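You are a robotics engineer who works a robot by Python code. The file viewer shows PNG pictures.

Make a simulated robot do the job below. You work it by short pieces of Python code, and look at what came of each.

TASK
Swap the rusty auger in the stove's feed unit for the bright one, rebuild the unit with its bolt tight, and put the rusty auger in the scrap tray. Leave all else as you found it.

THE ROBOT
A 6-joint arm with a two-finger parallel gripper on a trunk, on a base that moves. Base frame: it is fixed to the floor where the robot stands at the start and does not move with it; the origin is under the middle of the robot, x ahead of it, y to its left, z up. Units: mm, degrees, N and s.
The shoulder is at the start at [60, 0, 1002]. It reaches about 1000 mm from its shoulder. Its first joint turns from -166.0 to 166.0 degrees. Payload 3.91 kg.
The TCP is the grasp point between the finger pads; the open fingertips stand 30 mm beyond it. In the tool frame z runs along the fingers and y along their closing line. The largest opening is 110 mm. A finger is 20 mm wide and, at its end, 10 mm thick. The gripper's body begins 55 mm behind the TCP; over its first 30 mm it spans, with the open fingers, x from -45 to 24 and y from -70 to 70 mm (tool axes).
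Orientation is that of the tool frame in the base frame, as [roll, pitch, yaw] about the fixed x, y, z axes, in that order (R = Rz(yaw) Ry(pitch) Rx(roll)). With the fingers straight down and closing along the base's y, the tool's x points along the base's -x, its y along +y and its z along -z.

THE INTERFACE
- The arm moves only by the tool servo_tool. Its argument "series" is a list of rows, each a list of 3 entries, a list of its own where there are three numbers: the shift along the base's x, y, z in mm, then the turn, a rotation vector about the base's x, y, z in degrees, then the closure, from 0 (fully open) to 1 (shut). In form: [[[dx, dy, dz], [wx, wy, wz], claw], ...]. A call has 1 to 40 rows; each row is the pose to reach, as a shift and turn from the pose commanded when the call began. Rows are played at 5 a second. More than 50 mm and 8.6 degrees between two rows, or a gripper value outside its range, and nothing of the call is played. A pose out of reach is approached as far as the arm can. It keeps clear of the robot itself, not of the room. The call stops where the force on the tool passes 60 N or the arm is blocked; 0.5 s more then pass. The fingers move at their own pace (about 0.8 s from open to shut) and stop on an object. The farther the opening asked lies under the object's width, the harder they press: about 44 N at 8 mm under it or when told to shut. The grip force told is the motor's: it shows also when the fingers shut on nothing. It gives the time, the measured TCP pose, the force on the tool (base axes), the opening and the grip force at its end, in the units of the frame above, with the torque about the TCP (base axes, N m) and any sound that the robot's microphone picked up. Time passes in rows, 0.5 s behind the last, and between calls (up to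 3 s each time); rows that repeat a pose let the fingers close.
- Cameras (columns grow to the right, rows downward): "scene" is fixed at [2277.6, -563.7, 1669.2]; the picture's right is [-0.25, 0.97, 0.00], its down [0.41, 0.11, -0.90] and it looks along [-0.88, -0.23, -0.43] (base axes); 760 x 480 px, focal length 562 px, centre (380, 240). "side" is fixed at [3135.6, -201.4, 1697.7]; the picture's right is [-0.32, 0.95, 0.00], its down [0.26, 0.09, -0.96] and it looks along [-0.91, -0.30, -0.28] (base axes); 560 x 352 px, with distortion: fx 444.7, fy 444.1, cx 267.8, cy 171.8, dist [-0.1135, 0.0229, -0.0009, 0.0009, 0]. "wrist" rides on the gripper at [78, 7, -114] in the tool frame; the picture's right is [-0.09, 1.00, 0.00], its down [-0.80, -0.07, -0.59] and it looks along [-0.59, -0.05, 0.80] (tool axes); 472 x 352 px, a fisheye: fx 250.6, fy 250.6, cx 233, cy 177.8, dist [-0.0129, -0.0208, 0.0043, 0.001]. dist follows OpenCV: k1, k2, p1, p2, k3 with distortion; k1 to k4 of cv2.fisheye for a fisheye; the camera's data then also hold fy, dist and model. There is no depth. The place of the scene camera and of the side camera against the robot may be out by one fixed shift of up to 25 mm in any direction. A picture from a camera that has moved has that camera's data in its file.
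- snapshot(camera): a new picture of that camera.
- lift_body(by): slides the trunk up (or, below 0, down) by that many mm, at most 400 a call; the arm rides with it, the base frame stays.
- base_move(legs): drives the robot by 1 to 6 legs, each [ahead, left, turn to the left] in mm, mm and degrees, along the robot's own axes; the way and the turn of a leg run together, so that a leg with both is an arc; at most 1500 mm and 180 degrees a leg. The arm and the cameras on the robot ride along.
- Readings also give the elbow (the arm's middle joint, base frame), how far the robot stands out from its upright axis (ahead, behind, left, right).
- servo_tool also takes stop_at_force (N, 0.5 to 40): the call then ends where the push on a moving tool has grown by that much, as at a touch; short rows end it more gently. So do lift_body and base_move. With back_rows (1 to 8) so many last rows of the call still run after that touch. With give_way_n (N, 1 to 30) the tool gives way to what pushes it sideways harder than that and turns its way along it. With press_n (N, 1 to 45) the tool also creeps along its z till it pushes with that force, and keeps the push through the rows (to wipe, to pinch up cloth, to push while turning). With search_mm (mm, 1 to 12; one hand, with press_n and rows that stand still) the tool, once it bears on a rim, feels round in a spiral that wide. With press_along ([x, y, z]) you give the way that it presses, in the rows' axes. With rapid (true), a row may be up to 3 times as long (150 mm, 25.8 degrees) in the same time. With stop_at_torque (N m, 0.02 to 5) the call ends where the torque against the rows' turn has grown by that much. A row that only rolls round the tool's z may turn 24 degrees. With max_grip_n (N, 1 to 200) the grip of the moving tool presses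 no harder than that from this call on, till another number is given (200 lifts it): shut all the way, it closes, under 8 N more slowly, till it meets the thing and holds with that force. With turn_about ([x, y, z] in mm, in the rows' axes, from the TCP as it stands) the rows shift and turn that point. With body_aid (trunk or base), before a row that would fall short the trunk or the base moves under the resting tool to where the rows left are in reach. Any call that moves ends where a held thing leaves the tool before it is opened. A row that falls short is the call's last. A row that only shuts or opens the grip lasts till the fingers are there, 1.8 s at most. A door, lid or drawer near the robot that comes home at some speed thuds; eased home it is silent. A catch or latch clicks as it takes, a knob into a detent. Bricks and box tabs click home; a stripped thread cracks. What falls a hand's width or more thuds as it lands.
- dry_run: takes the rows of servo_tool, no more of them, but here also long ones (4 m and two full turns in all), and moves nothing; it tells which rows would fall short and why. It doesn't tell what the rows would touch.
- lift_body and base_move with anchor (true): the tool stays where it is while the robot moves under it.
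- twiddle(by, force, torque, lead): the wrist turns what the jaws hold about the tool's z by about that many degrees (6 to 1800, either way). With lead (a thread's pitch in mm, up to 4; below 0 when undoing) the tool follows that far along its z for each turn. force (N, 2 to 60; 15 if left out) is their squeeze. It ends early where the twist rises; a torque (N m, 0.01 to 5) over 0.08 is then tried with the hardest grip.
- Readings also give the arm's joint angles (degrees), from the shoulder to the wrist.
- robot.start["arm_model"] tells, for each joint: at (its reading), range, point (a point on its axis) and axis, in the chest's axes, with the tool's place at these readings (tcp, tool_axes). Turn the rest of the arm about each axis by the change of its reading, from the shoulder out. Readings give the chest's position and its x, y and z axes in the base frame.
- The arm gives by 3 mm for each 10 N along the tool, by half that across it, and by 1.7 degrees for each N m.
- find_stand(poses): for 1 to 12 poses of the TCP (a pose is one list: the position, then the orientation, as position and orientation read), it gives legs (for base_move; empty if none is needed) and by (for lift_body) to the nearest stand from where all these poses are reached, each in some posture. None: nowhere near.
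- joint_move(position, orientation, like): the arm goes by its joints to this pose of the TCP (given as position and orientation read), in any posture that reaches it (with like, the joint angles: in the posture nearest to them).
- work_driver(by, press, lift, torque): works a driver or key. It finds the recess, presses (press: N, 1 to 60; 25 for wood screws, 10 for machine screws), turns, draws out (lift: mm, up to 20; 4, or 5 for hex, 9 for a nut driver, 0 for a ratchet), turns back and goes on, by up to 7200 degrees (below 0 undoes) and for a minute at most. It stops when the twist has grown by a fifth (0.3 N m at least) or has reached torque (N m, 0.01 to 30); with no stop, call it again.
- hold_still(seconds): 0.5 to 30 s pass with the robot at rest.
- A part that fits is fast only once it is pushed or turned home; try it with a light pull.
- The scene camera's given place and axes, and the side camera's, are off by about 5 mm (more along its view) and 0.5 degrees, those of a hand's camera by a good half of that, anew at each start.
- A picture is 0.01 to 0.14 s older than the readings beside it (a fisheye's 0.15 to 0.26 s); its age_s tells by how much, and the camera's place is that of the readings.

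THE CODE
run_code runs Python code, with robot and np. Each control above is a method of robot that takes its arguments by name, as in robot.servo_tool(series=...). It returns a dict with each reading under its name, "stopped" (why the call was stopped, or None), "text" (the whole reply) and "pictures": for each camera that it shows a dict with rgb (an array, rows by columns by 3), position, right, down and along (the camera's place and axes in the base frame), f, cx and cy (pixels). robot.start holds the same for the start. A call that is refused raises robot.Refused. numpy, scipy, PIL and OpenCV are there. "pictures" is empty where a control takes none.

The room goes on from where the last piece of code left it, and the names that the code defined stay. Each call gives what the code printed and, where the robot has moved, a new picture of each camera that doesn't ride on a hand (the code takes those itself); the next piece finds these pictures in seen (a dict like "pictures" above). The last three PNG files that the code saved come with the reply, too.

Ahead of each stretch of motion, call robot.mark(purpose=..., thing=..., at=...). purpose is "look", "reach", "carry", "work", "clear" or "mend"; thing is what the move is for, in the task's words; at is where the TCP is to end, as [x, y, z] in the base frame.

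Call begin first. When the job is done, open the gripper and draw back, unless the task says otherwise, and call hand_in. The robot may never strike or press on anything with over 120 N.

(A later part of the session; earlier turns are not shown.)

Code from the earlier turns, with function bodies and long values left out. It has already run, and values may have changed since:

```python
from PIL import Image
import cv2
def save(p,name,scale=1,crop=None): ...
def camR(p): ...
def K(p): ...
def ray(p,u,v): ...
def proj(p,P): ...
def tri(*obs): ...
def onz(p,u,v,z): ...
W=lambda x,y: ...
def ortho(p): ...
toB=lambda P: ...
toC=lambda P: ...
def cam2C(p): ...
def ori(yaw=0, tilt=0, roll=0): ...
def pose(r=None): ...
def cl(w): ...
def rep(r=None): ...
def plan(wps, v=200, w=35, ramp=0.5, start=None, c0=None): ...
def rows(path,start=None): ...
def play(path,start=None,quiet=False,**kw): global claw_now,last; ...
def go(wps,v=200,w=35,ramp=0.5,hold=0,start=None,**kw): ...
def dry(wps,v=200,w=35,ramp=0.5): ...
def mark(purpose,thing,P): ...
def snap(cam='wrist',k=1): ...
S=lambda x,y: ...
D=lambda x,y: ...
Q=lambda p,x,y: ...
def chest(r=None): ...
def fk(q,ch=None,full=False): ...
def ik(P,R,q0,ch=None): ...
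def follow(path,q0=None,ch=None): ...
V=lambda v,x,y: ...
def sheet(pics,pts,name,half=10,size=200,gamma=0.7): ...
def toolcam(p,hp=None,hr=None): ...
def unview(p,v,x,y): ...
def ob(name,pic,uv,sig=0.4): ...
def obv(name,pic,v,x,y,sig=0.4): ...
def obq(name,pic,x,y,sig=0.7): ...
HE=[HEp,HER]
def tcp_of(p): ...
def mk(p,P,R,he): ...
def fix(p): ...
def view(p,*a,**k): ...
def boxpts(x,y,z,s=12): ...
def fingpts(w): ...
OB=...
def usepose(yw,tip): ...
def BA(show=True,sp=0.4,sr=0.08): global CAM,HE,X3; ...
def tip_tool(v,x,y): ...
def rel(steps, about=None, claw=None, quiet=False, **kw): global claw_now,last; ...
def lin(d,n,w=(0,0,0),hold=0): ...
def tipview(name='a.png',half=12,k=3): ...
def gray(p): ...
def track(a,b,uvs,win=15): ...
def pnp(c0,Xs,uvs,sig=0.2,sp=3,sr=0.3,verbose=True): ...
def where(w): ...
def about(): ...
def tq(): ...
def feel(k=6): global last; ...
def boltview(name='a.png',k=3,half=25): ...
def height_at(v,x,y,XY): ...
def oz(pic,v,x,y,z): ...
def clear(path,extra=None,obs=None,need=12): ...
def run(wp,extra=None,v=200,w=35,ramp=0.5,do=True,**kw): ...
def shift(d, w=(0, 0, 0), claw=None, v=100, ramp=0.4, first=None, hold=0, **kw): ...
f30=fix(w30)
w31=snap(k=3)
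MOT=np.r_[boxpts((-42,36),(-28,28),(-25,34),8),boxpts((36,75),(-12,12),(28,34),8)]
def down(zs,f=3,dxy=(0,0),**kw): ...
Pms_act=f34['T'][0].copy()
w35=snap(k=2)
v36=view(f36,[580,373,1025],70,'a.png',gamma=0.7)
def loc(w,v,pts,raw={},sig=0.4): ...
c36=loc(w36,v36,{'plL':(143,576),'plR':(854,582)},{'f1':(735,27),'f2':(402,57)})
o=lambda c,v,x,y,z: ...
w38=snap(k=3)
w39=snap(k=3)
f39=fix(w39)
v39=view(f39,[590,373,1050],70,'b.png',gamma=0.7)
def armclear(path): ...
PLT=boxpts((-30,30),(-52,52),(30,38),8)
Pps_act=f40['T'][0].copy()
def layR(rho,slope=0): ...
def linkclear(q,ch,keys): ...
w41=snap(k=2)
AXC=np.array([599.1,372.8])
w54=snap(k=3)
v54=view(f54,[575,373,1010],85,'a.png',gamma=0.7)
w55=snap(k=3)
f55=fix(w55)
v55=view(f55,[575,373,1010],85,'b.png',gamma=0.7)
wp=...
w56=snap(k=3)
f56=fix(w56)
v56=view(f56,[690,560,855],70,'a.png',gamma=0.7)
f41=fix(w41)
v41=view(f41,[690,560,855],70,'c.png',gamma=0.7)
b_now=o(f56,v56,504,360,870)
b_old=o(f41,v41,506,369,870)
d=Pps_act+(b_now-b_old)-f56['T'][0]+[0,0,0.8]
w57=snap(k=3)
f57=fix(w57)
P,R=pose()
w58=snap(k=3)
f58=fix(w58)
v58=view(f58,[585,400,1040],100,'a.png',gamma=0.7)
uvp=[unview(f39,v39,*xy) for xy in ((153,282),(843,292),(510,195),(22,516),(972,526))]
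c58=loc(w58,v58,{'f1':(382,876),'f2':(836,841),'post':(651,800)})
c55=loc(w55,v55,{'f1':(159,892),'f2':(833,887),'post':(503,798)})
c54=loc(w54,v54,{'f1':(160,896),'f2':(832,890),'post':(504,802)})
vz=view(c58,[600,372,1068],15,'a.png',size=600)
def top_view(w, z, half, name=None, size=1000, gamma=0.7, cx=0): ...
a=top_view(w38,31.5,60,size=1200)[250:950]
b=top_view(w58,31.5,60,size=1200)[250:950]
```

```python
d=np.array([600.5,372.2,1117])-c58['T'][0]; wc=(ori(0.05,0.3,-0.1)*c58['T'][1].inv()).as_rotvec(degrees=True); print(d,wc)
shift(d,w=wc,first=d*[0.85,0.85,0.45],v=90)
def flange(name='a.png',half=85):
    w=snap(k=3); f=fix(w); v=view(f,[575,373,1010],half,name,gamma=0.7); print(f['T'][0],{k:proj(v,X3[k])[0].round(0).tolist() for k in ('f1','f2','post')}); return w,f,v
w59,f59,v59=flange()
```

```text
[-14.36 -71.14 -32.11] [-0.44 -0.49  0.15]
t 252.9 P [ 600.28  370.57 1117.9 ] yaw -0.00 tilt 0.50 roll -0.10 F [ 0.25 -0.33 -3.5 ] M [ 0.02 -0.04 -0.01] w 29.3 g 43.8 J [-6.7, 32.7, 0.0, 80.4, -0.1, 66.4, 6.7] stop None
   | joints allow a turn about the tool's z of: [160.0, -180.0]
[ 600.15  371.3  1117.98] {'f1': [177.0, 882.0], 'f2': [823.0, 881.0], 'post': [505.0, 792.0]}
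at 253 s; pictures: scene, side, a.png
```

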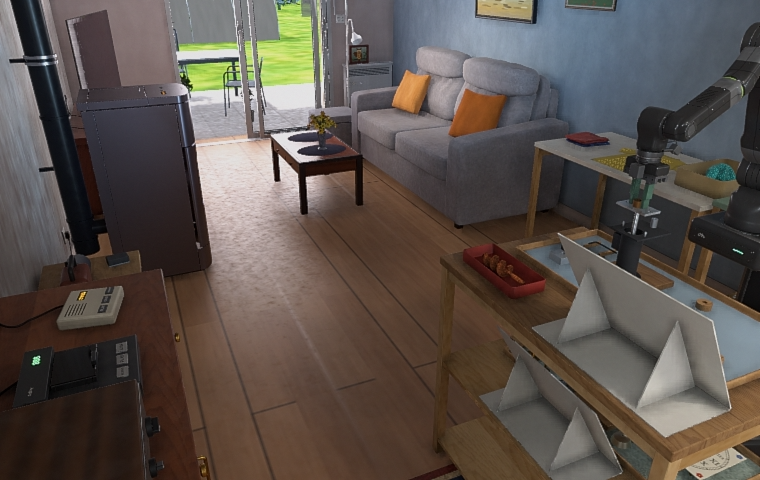

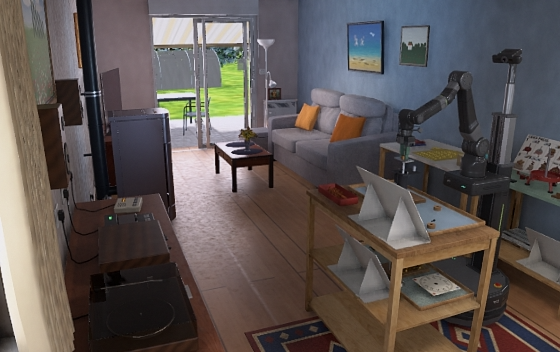

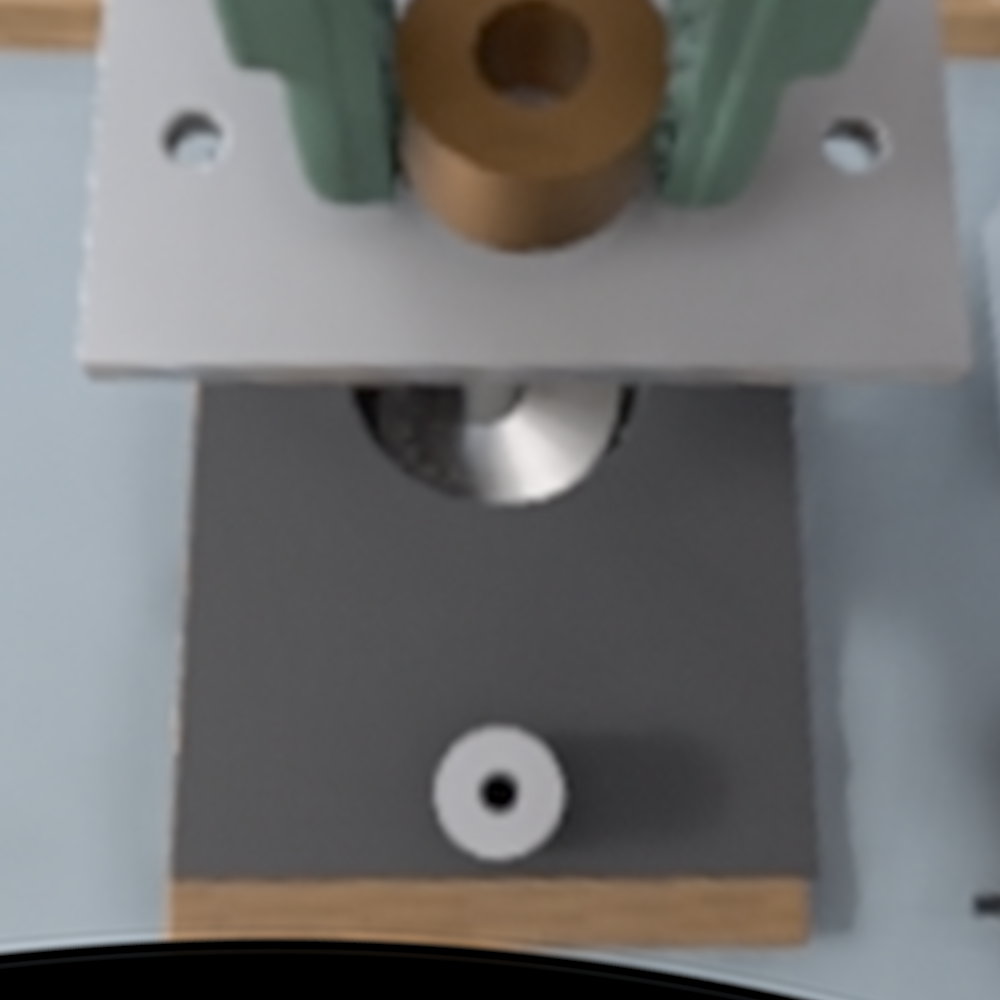

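```python
st=[([0,0.9,-1],[0,0,0]),([0,1.7,-3],[0,0,0])]+[([0,1.7,-z],[0,0,0]) for z in (5,7,9,11,13,15,18)]+[([-1.0*k/7,1.7+0.4*k/7,-18-4*k],[0,0,0]) for k in range(1,8)]
rel(st,stop_at_force=4)
w60,f60,v60=flange()
```

```text
t 256.5 P [ 598.68  373.38 1070.4 ] yaw -0.00 tilt 0.40 roll 0.00 F [ 0.25 -0.97 -3.1 ] M [-0.02  0.02  0.04] w 29.3 g 44.3 J [-6.9, 35.9, 0.0, 83.7, -0.1, 59.8, 6.9] stop None
   | joints allow a turn about the tool's z of: [160.0, -180.0]
[ 597.97  372.72 1071.38] {'f1': [163.0, 892.0], 'f2': [837.0, 888.0], 'post': [510.0, 791.0]}
at 257 s; pictures: scene, side, a.png
```

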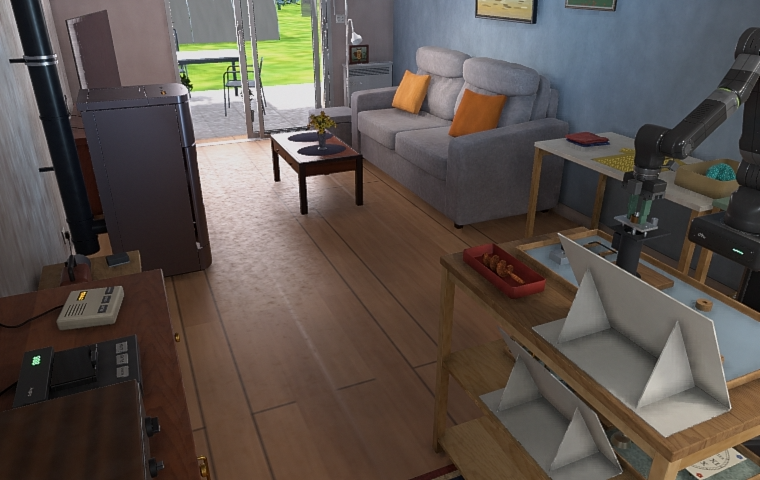

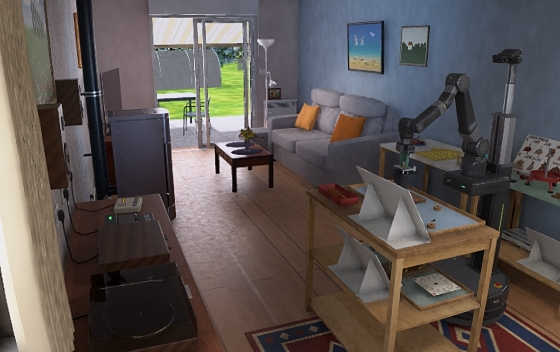

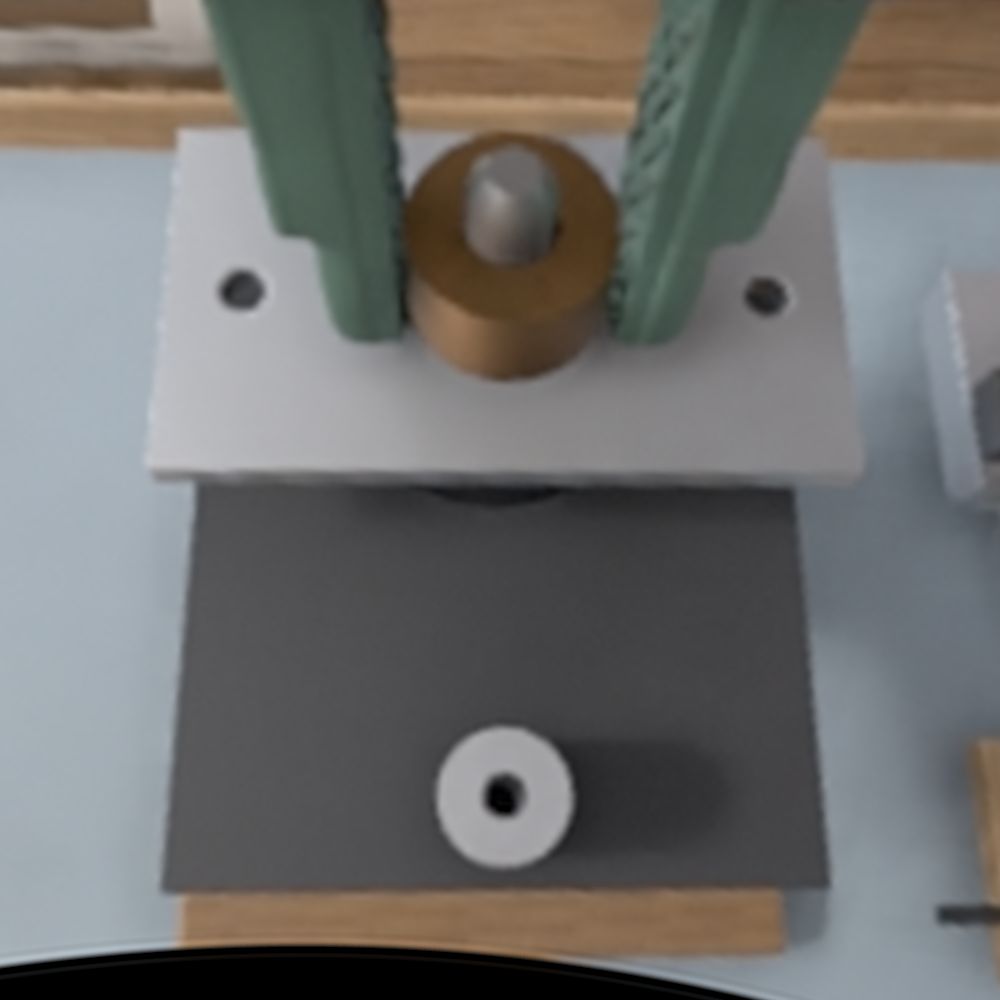

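```python
c60=loc(w60,v60,{'f1':(161,891),'f2':(831,889),'post':(504,795)})
P,R=c60['T']; hl=P+R.apply([[-0.3,39.9,32.4],[0.1,-39.7,32.4]]); print(hl)
pins=np.array([o(c36,v36,236,389,1016),o(c36,v36,760,394,1016)]); print(pins, o(c55,v55,267,360,1009.5), o(c55,v55,726,363,1009.5))
dd=np.array([599.2,372.75])-hl.mean(0)[:2]; print(dd); assert np.abs(dd).max()<3
down([1,3,5,7,9,11,13,15,17,19,20.5,22,23,24,25,26,27,28],8,dxy=dd)
w61,f61,v61=flange()
```

```text
pnp [ 0.23 -0.57  0.78  0.01  0.05  0.04] sd [0.23 0.28 0.64 0.14 0.15 0.13] res [0.36 0.07 0.39]
[[ 598.75  412.01 1039.73]
 [ 598.31  332.41 1039.8 ]]
[[ 599.79  412.41 1016.  ]
 [ 599.23  333.   1016.  ]] [ 600.94  413.29 1009.5 ] [ 600.76  331.45 1009.5 ]
[0.67 0.54]
t 260.6 P [ 599.15  373.01 1047.9 ] yaw -0.00 tilt 0.50 roll -0.20 F [ 0.96  1.53 -0.8 ] M [-0.03 -0.07 -0.02] w 29.3 g 43.7 J [-7.0, 37.9, 0.0, 84.8, -0.3, 56.7, 7.0] stop stopped in row 18: the force on the tool changed by as much as was asked; the commanded pose now lies on the row's line, as far along as the tool got
   | joints allow a turn about the tool's z of: [160.0, -180.0]
   | stopped in row 18: the force on the tool changed by as much as was asked; the commanded pose now lies on the row's line, as far along as the tool got
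[ 599.25  372.9  1048.65] {'f1': [152.0, 900.0], 'f2': [847.0, 894.0], 'post': [512.0, 794.0]}
at 261 s; pictures: scene, side, a.png
```

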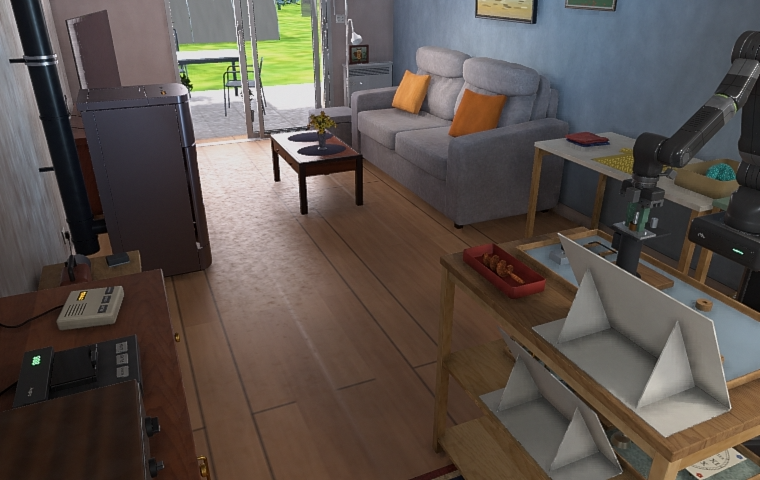

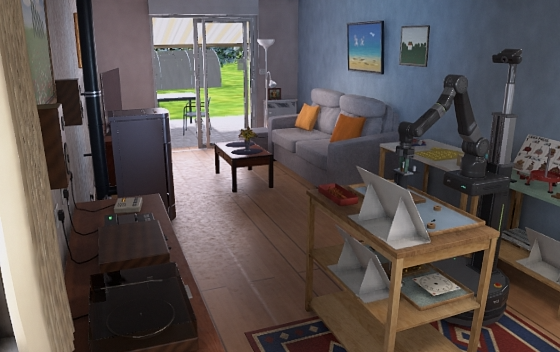

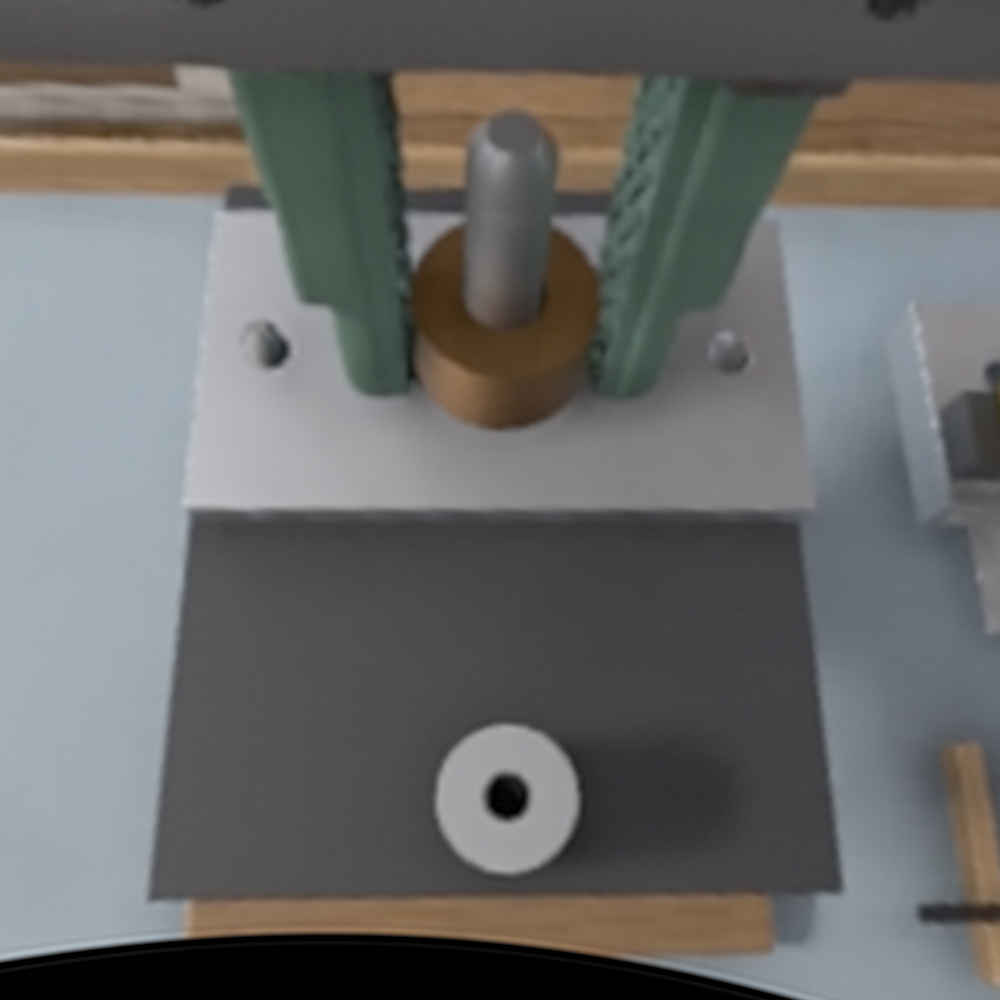

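```python
P,R=pose(); mark('clear','bearing plate',P+[0,0,75])
rel([([0,0,0],[0,0,0])],claw=cl(44),quiet=True)
w62=snap(k=3); f62=fix(w62); view(f62,[580,373,1025],70,'b.png',gamma=0.7)
OB.pop('plate')
mark('reach','gear motor',Pms_act)
Rm=ori(-0.1,0.1)
wp=[(P+[0,0,85],R,cl(50)),([650,215,1110],Rm,cl(72)),(Pms_act+[1,0,90],Rm,cl(72)),(Pms_act+[1,0,30],Rm,cl(72),100)]
path=run(wp,do=False); armclear(path+[(Pms_act,Rm,0)])
```

```text
16 rows; clearance (body,fingers,held): {'flange': [(70, 11), (3, 0)], 'tube': [(56, 14), (25, 0)], 'table': [(119, 15), (34, 15)], 'motor': [(60, 15), (7, 15)], 'shaft': [(38, 0), (11, 2)]}
J min [ -7.  33.   0.  67.   0.  51. -12.   0.] max [12. 60.  0. 84.  1. 70.  7.  0.]
arm links: {'flange': 49, 'tube': 57, 'shaft': 67}
at 261 s; pictures: scene, side, b.png
```

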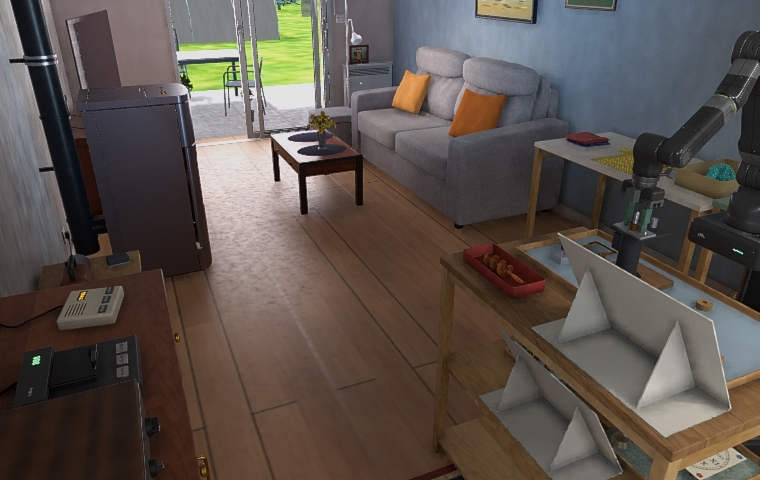

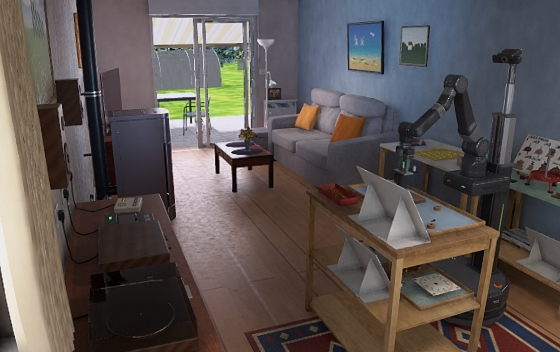

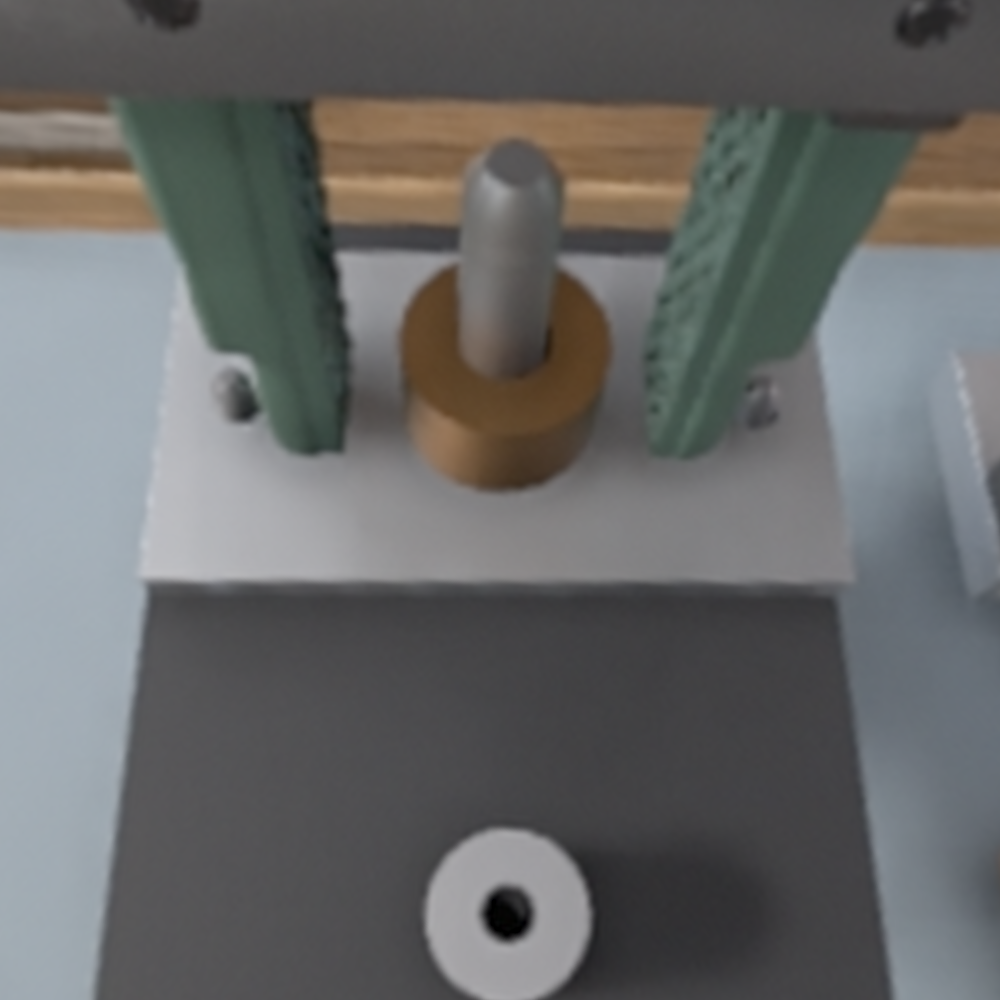

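```python
play(path)
w63=snap(k=3); f63=fix(w63); v63=view(f63,[630,189,860],65,'a.png',gamma=0.7); print(f63['T'][0])
f35=fix(w35); v35=view(f35,[630,189,860],65,'b.png',gamma=0.7); print(f35['T'][0])
```

```text
t 265.8 P [662.65 189.23 910.1 ] yaw 0.00 tilt 0.30 roll 0.20 F [ 0.61 -0.36  0.6 ] M [ 0.05 -0.03 -0.02] w 70.3 g 0.0 J [12.0, 59.9, 0.0, 68.7, 0.2, 51.0, -12.3] stop None
   | joints allow a turn about the tool's z of: [180.0, -160.0]
[663.3  188.96 909.8 ]
[660.76 189.59 879.03]
at 266 s; pictures: scene, side, a.png, b.png
```

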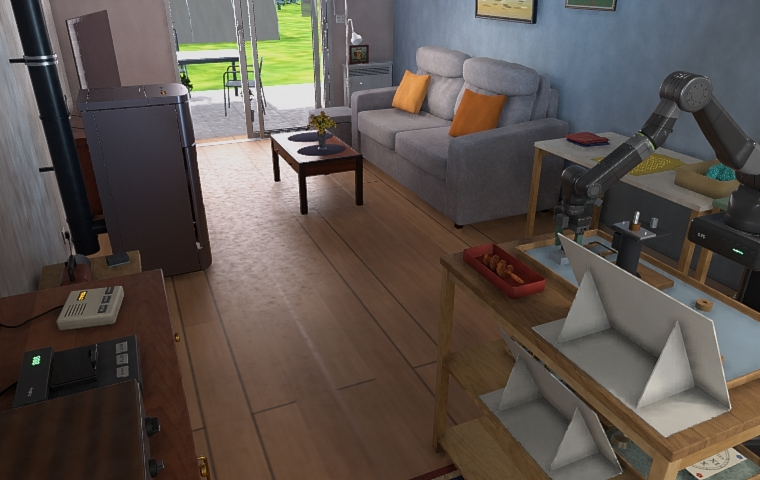

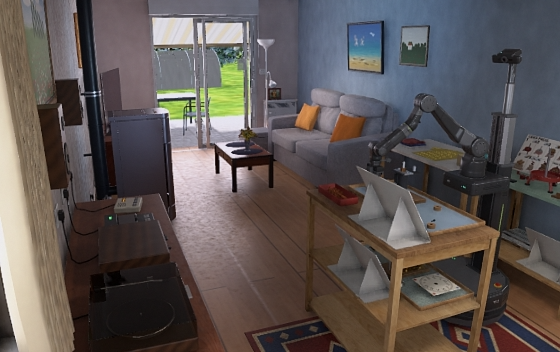

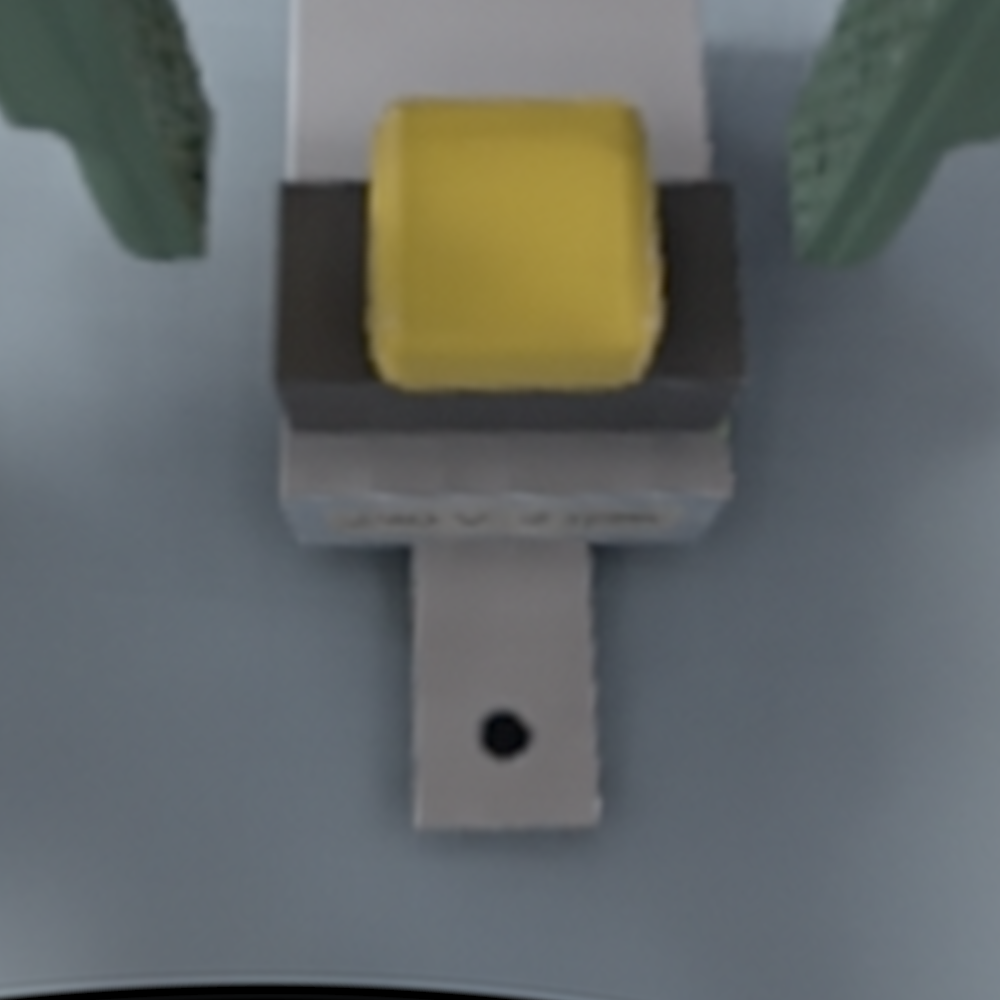

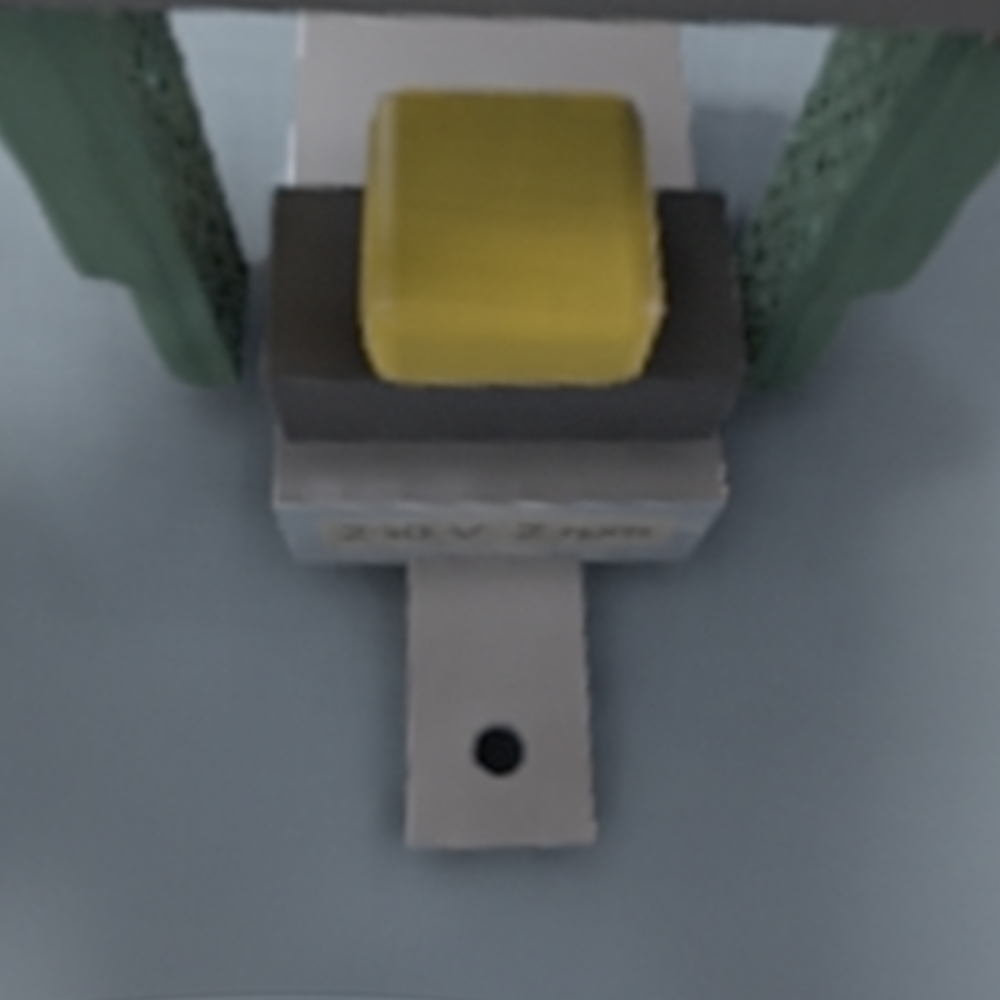

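```python
d=f35['T'][0]+o(f63,v63,505,735,850)-o(f35,v35,499,751,850)-f63['T'][0]; print(d); assert np.abs(d[:2]).max()<4
shift(d,claw=cl(67),v=60)
rel([([0,0,0],[0,0,0])]*2,claw=1.0)
w64=snap(k=2)
P,R=pose(); mark('carry','gear motor onto the shaft',[586.5,373,1069])
Rm=ori(-0.5,0,0)
run([(P+[0,0,60],R,1,120),([650,215,1110],Rm,1),([590,360,1135],Rm,1),([586.5,373.5,1115],Rm,1,70)],MOT)
w65,f65,v65=flange()
f31=fix(w31); v31=view(f31,[575,373,1010],85,'c.png',gamma=0.7)
a=top_view(w31,29,50,size=700,cx=45); b=top_view(w65,29,50,size=700,cx=45)
Image.fromarray(np.concatenate([a,b],1)).save('b.png')
```

```text
[ -0.96  -0.16 -30.77]
t 267.1 P [662.82 189.6  878.4 ] yaw -0.20 tilt 0.20 roll 0.20 F [0.62 0.14 0.5 ] M [-0.02 -0.01  0.  ] w 67.7 g 0.0 J [12.0, 62.9, 0.0, 68.6, 0.3, 48.3, -12.1] stop None
   | joints allow a turn about the tool's z of: [180.0, -160.0]
t 268.5 P [662.84 189.46 878.9 ] yaw -0.20 tilt 0.10 roll 0.20 F [0.41 0.19 0.2 ] M [ 0.01  0.13 -0.07] w 55.8 g 44.3 J [12.0, 62.9, 0.0, 68.5, 0.3, 48.5, -12.1] stop None
   | mean force: [0.04, 0.05, -0.25]
   | joints allow a turn about the tool's z of: [180.0, -160.0]
16 rows; clearance (body,fingers,held): {'bolt': [(135, 15), (64, 15), (44, 15)], 'table': [(93, 0), (8, 0), (4, 0)], 'motor': [(34, 0), (0, 0), (0, 0)], 'shaft': [(98, 15), (22, 15), (9, 15)]}
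J min [ -7.  31.   0.  68.   0.  49. -12.   0.] max [12. 62.  0. 83.  1. 70.  8.  0.]
t 272.1 P [ 586.19  373.74 1114.8 ] yaw -0.30 tilt -0.00 roll 0.30 F [ 0.61 -1.   -6.3 ] M [-0.01 -0.03  0.03] w 55.8 g 44.4 J [-7.1, 31.4, 0.0, 82.9, 0.2, 65.6, 7.1] stop None
   | joints allow a turn about the tool's z of: [160.0, -180.0]
[ 585.77  373.47 1114.7 ] {'f1': [171.0, 883.0], 'f2': [829.0, 881.0], 'post': [508.0, 779.0]}
at 272 s; pictures: scene, side, a.png, c.png, b.png
```

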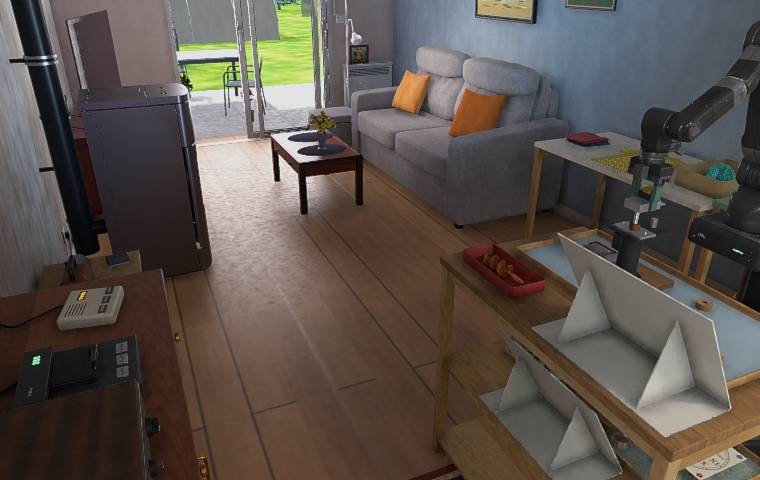

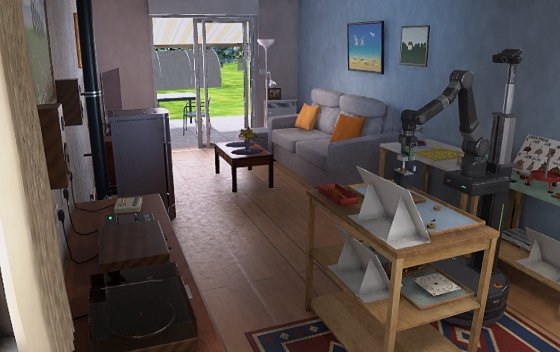

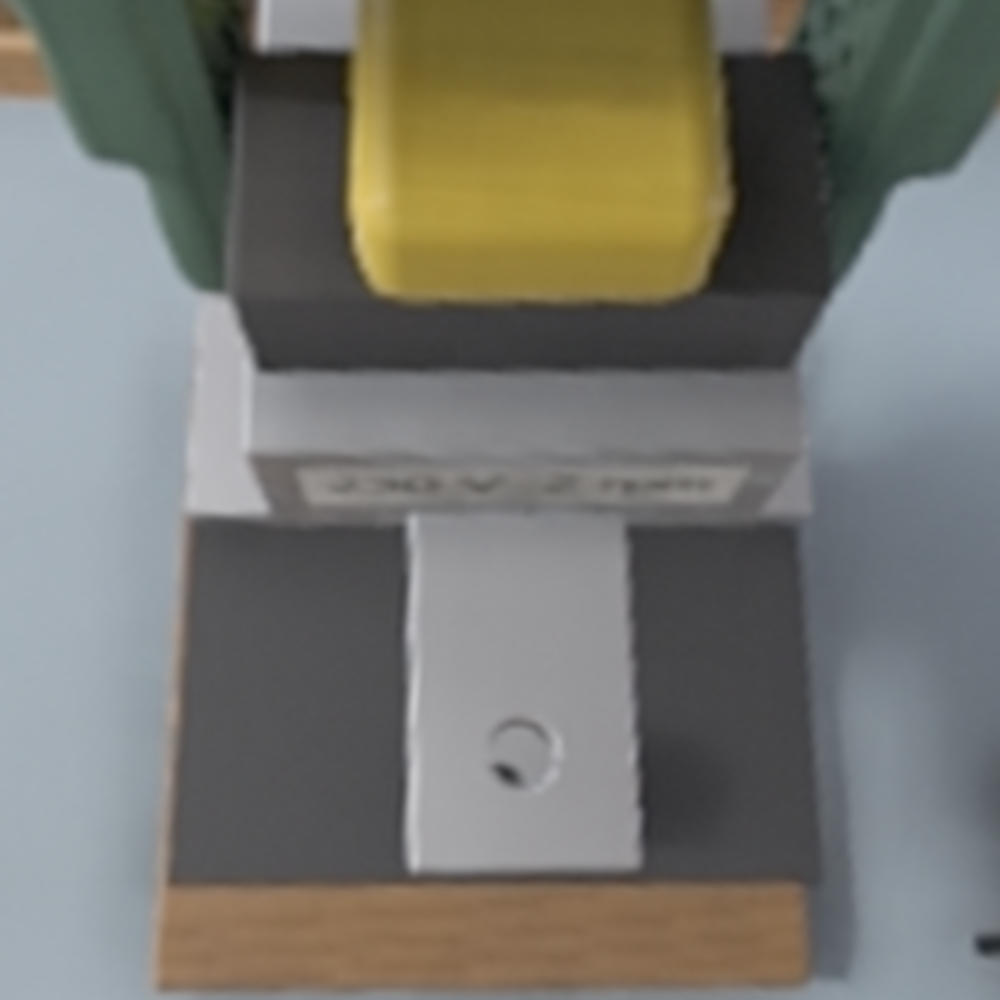

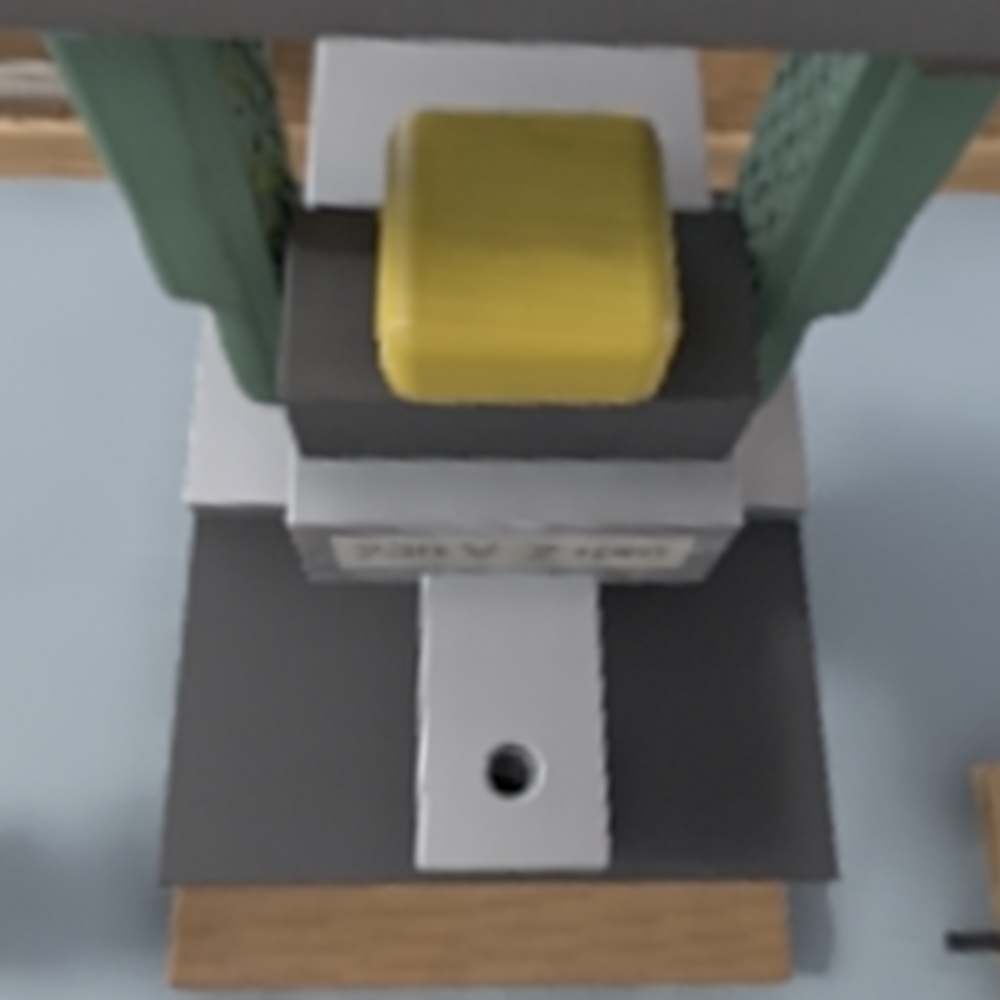

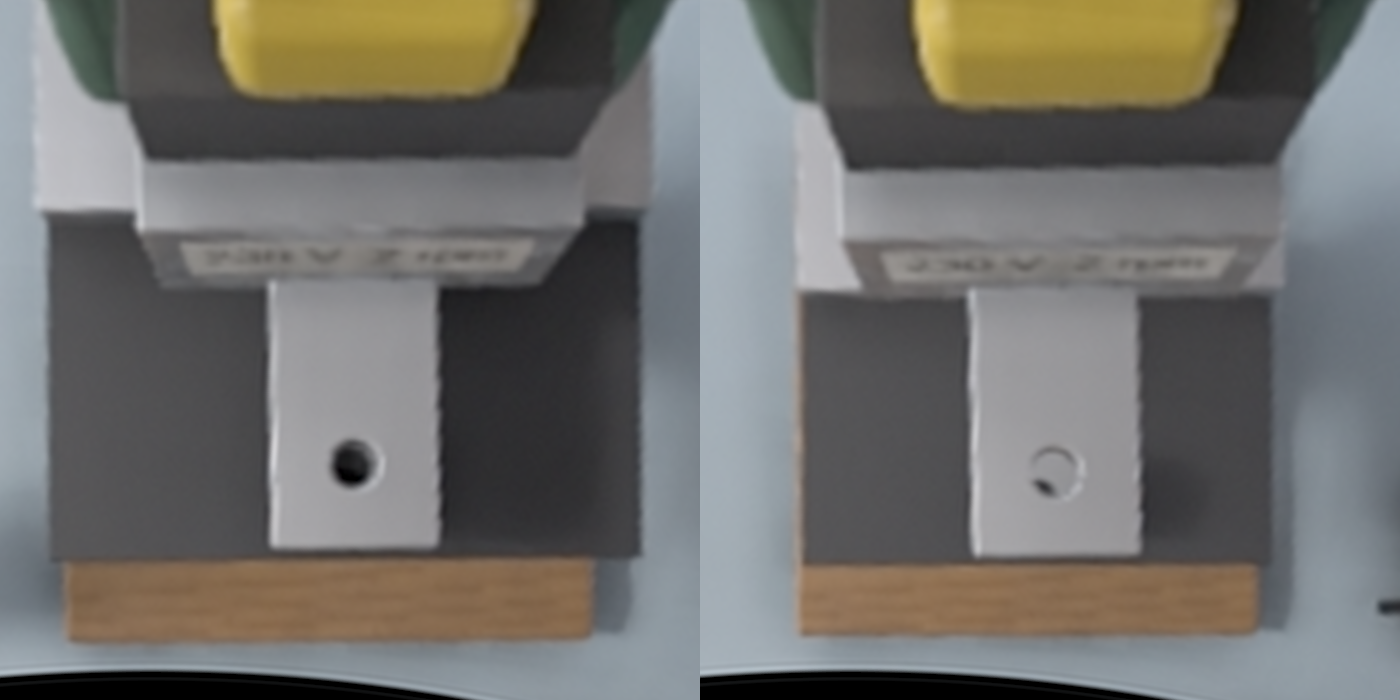

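```python
c65=loc(w65,v65,{'f1':(167,884),'f2':(822,883),'plL':(185,513),'plR':(812,514)})
c31=loc(w31,v31,{'f1':(160,883),'f2':(838,880),'plL':(183,503),'plR':(808,508)})
h0=c31['T'][0]+c31['T'][1].apply([[61.1,-0.4,29],[-12.9,0,29]]); h1=c65['T'][0]+c65['T'][1].apply([[62.3,-0.6,29],[-11.7,0,29]]); print(h0,h1)
dd=(h0-h1)[1,:2]; dy=np.degrees(((h0-h1)[1,1]-(h0-h1)[0,1])/74); print(dd,dy); assert np.abs(dd).max()<3 and abs(dy)<2
zs=(1.5,4,7,9,11,13,15,17,20,24,28,32,36,39)
rel([([dd[0]*min(1,i/2),dd[1]*min(1,i/2),-z],[0,0,dy*min(1,i/2)]) for i,z in enumerate(zs,1)],stop_at_force=5)
w66,f66,v66=flange()
view(f66,[525,373,1045],15,'b.png',size=600)
```

```text
pnp [ 0.06 -0.48 -0.43 -0.01  0.01  0.04] sd [0.35 0.35 0.67 0.14 0.14 0.13] res [0.22 0.79 0.14 0.97]
pnp [-1.33 -0.38  0.37  0.01  0.05 -0.06] sd [0.25 0.26 0.48 0.15 0.15 0.12] res [0.71 0.42 0.21 0.58]
[[ 525.06  373.   1040.35]
 [ 599.06  372.58 1040.1 ]] [[ 523.53  372.76 1085.25]
 [ 597.54  373.03 1085.27]]
[ 1.52 -0.45] -0.5342796401576101
t 275.3 P [ 587.64  372.83 1076.4 ] yaw -0.80 tilt -0.10 roll 0.20 F [-0.75 -0.3  -6.  ] M [-0.03  0.03  0.  ] w 55.8 g 44.0 J [-7.0, 34.6, 0.0, 85.1, 0.2, 60.3, 7.5] stop None
   | joints allow a turn about the tool's z of: [160.0, -180.0]
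[ 587.39  372.96 1076.6 ] {'f1': [160.0, 890.0], 'f2': [839.0, 886.0], 'post': [510.0, 779.0]}
at 275 s; pictures: scene, side, a.png, b.png
```

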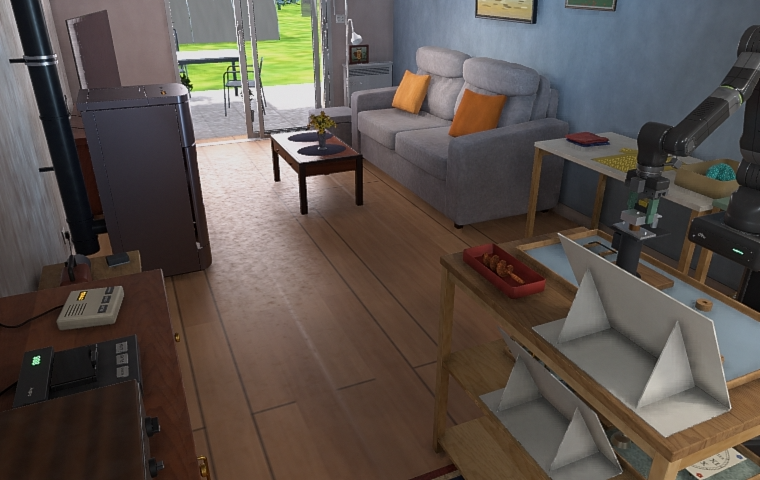

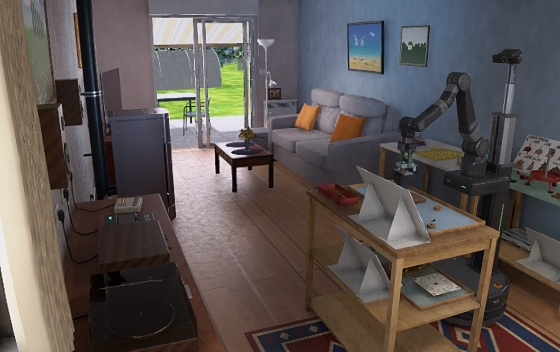

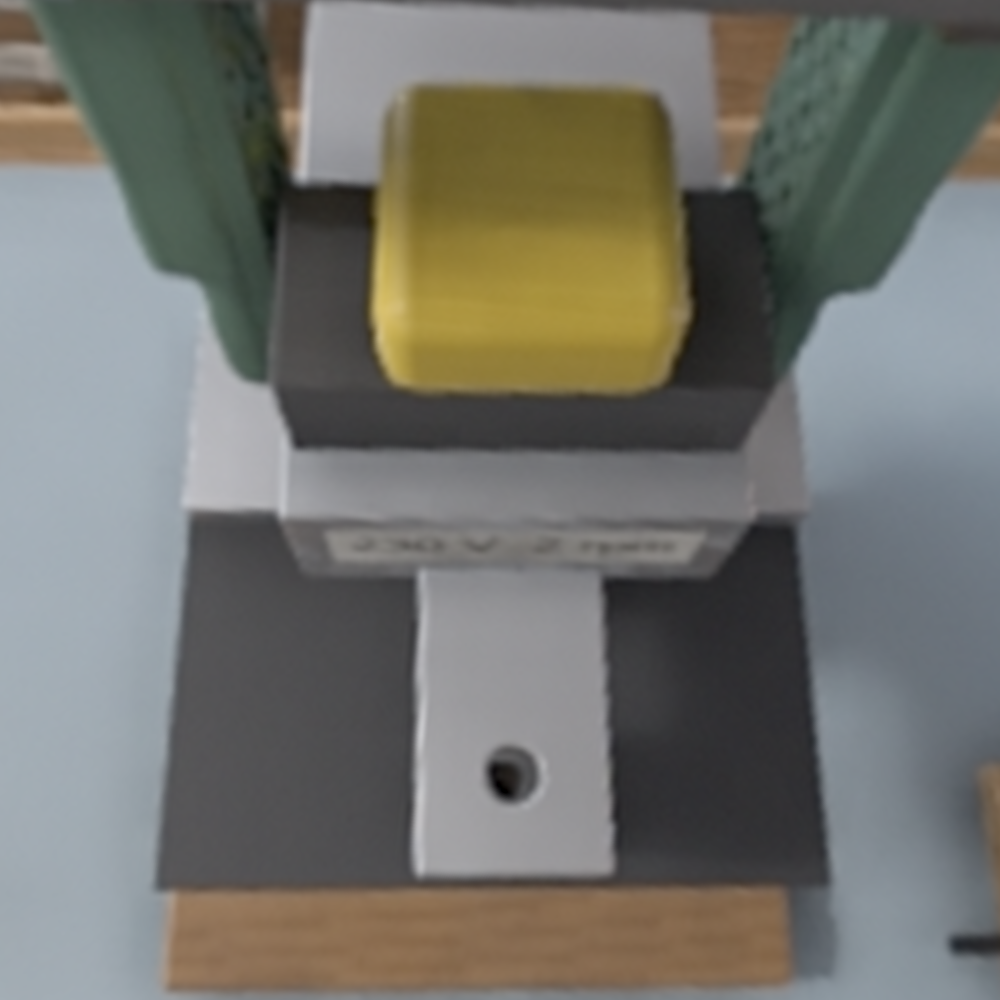

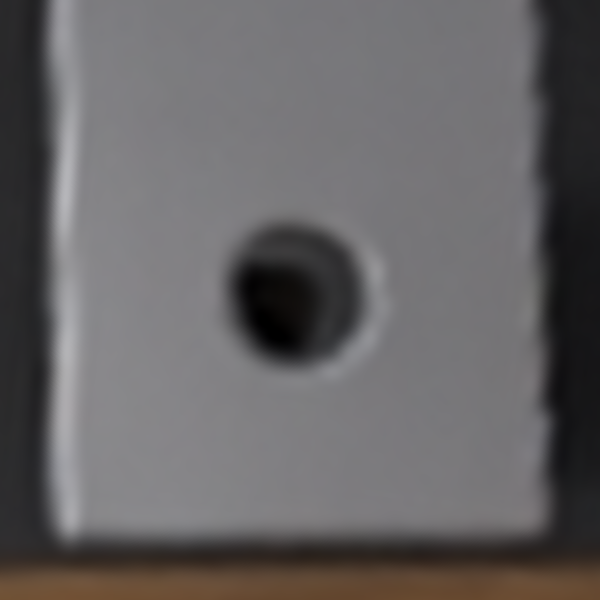

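```python
rel([([0.2*min(1,i/2),0.2*min(1,i/2),-z],[0,0,-0.6*min(1,i/2)]) for i,z in enumerate((1.5,3,4.5,6,7,8,9,10,11,12,13),1)],stop_at_force=10)
w67,f67,v67=flange()
a=view(f67,[525,373,1040],12,None,size=600)['rgb']; b=view(f30,[525,373,1040],12,None,size=600)['rgb']; Image.fromarray(np.concatenate([a,b],1)).save('b.png')
```

```text
t 277.8 P [ 588.63  373.59 1069.2 ] yaw -1.80 tilt -0.00 roll 0.20 F [-0.04 -0.86 -4.2 ] M [-0.01  0.01 -0.02] w 55.8 g 44.0 J [-7.0, 35.2, 0.0, 85.3, 0.2, 59.4, 8.6] stop stopped in row 10: the force on the tool changed by as much as was asked; the commanded pose now lies on the row's line, as far along as the tool got
   | joints allow a turn about the tool's z of: [160.0, -180.0]
   | stopped in row 10: the force on the tool changed by as much as was asked; the commanded pose now lies on the row's line, as far along as the tool got
[ 588.77  373.31 1070.17] {'f1': [158.0, 893.0], 'f2': [841.0, 887.0], 'post': [513.0, 781.0]}
at 278 s; pictures: scene, side, a.png, b.png
```

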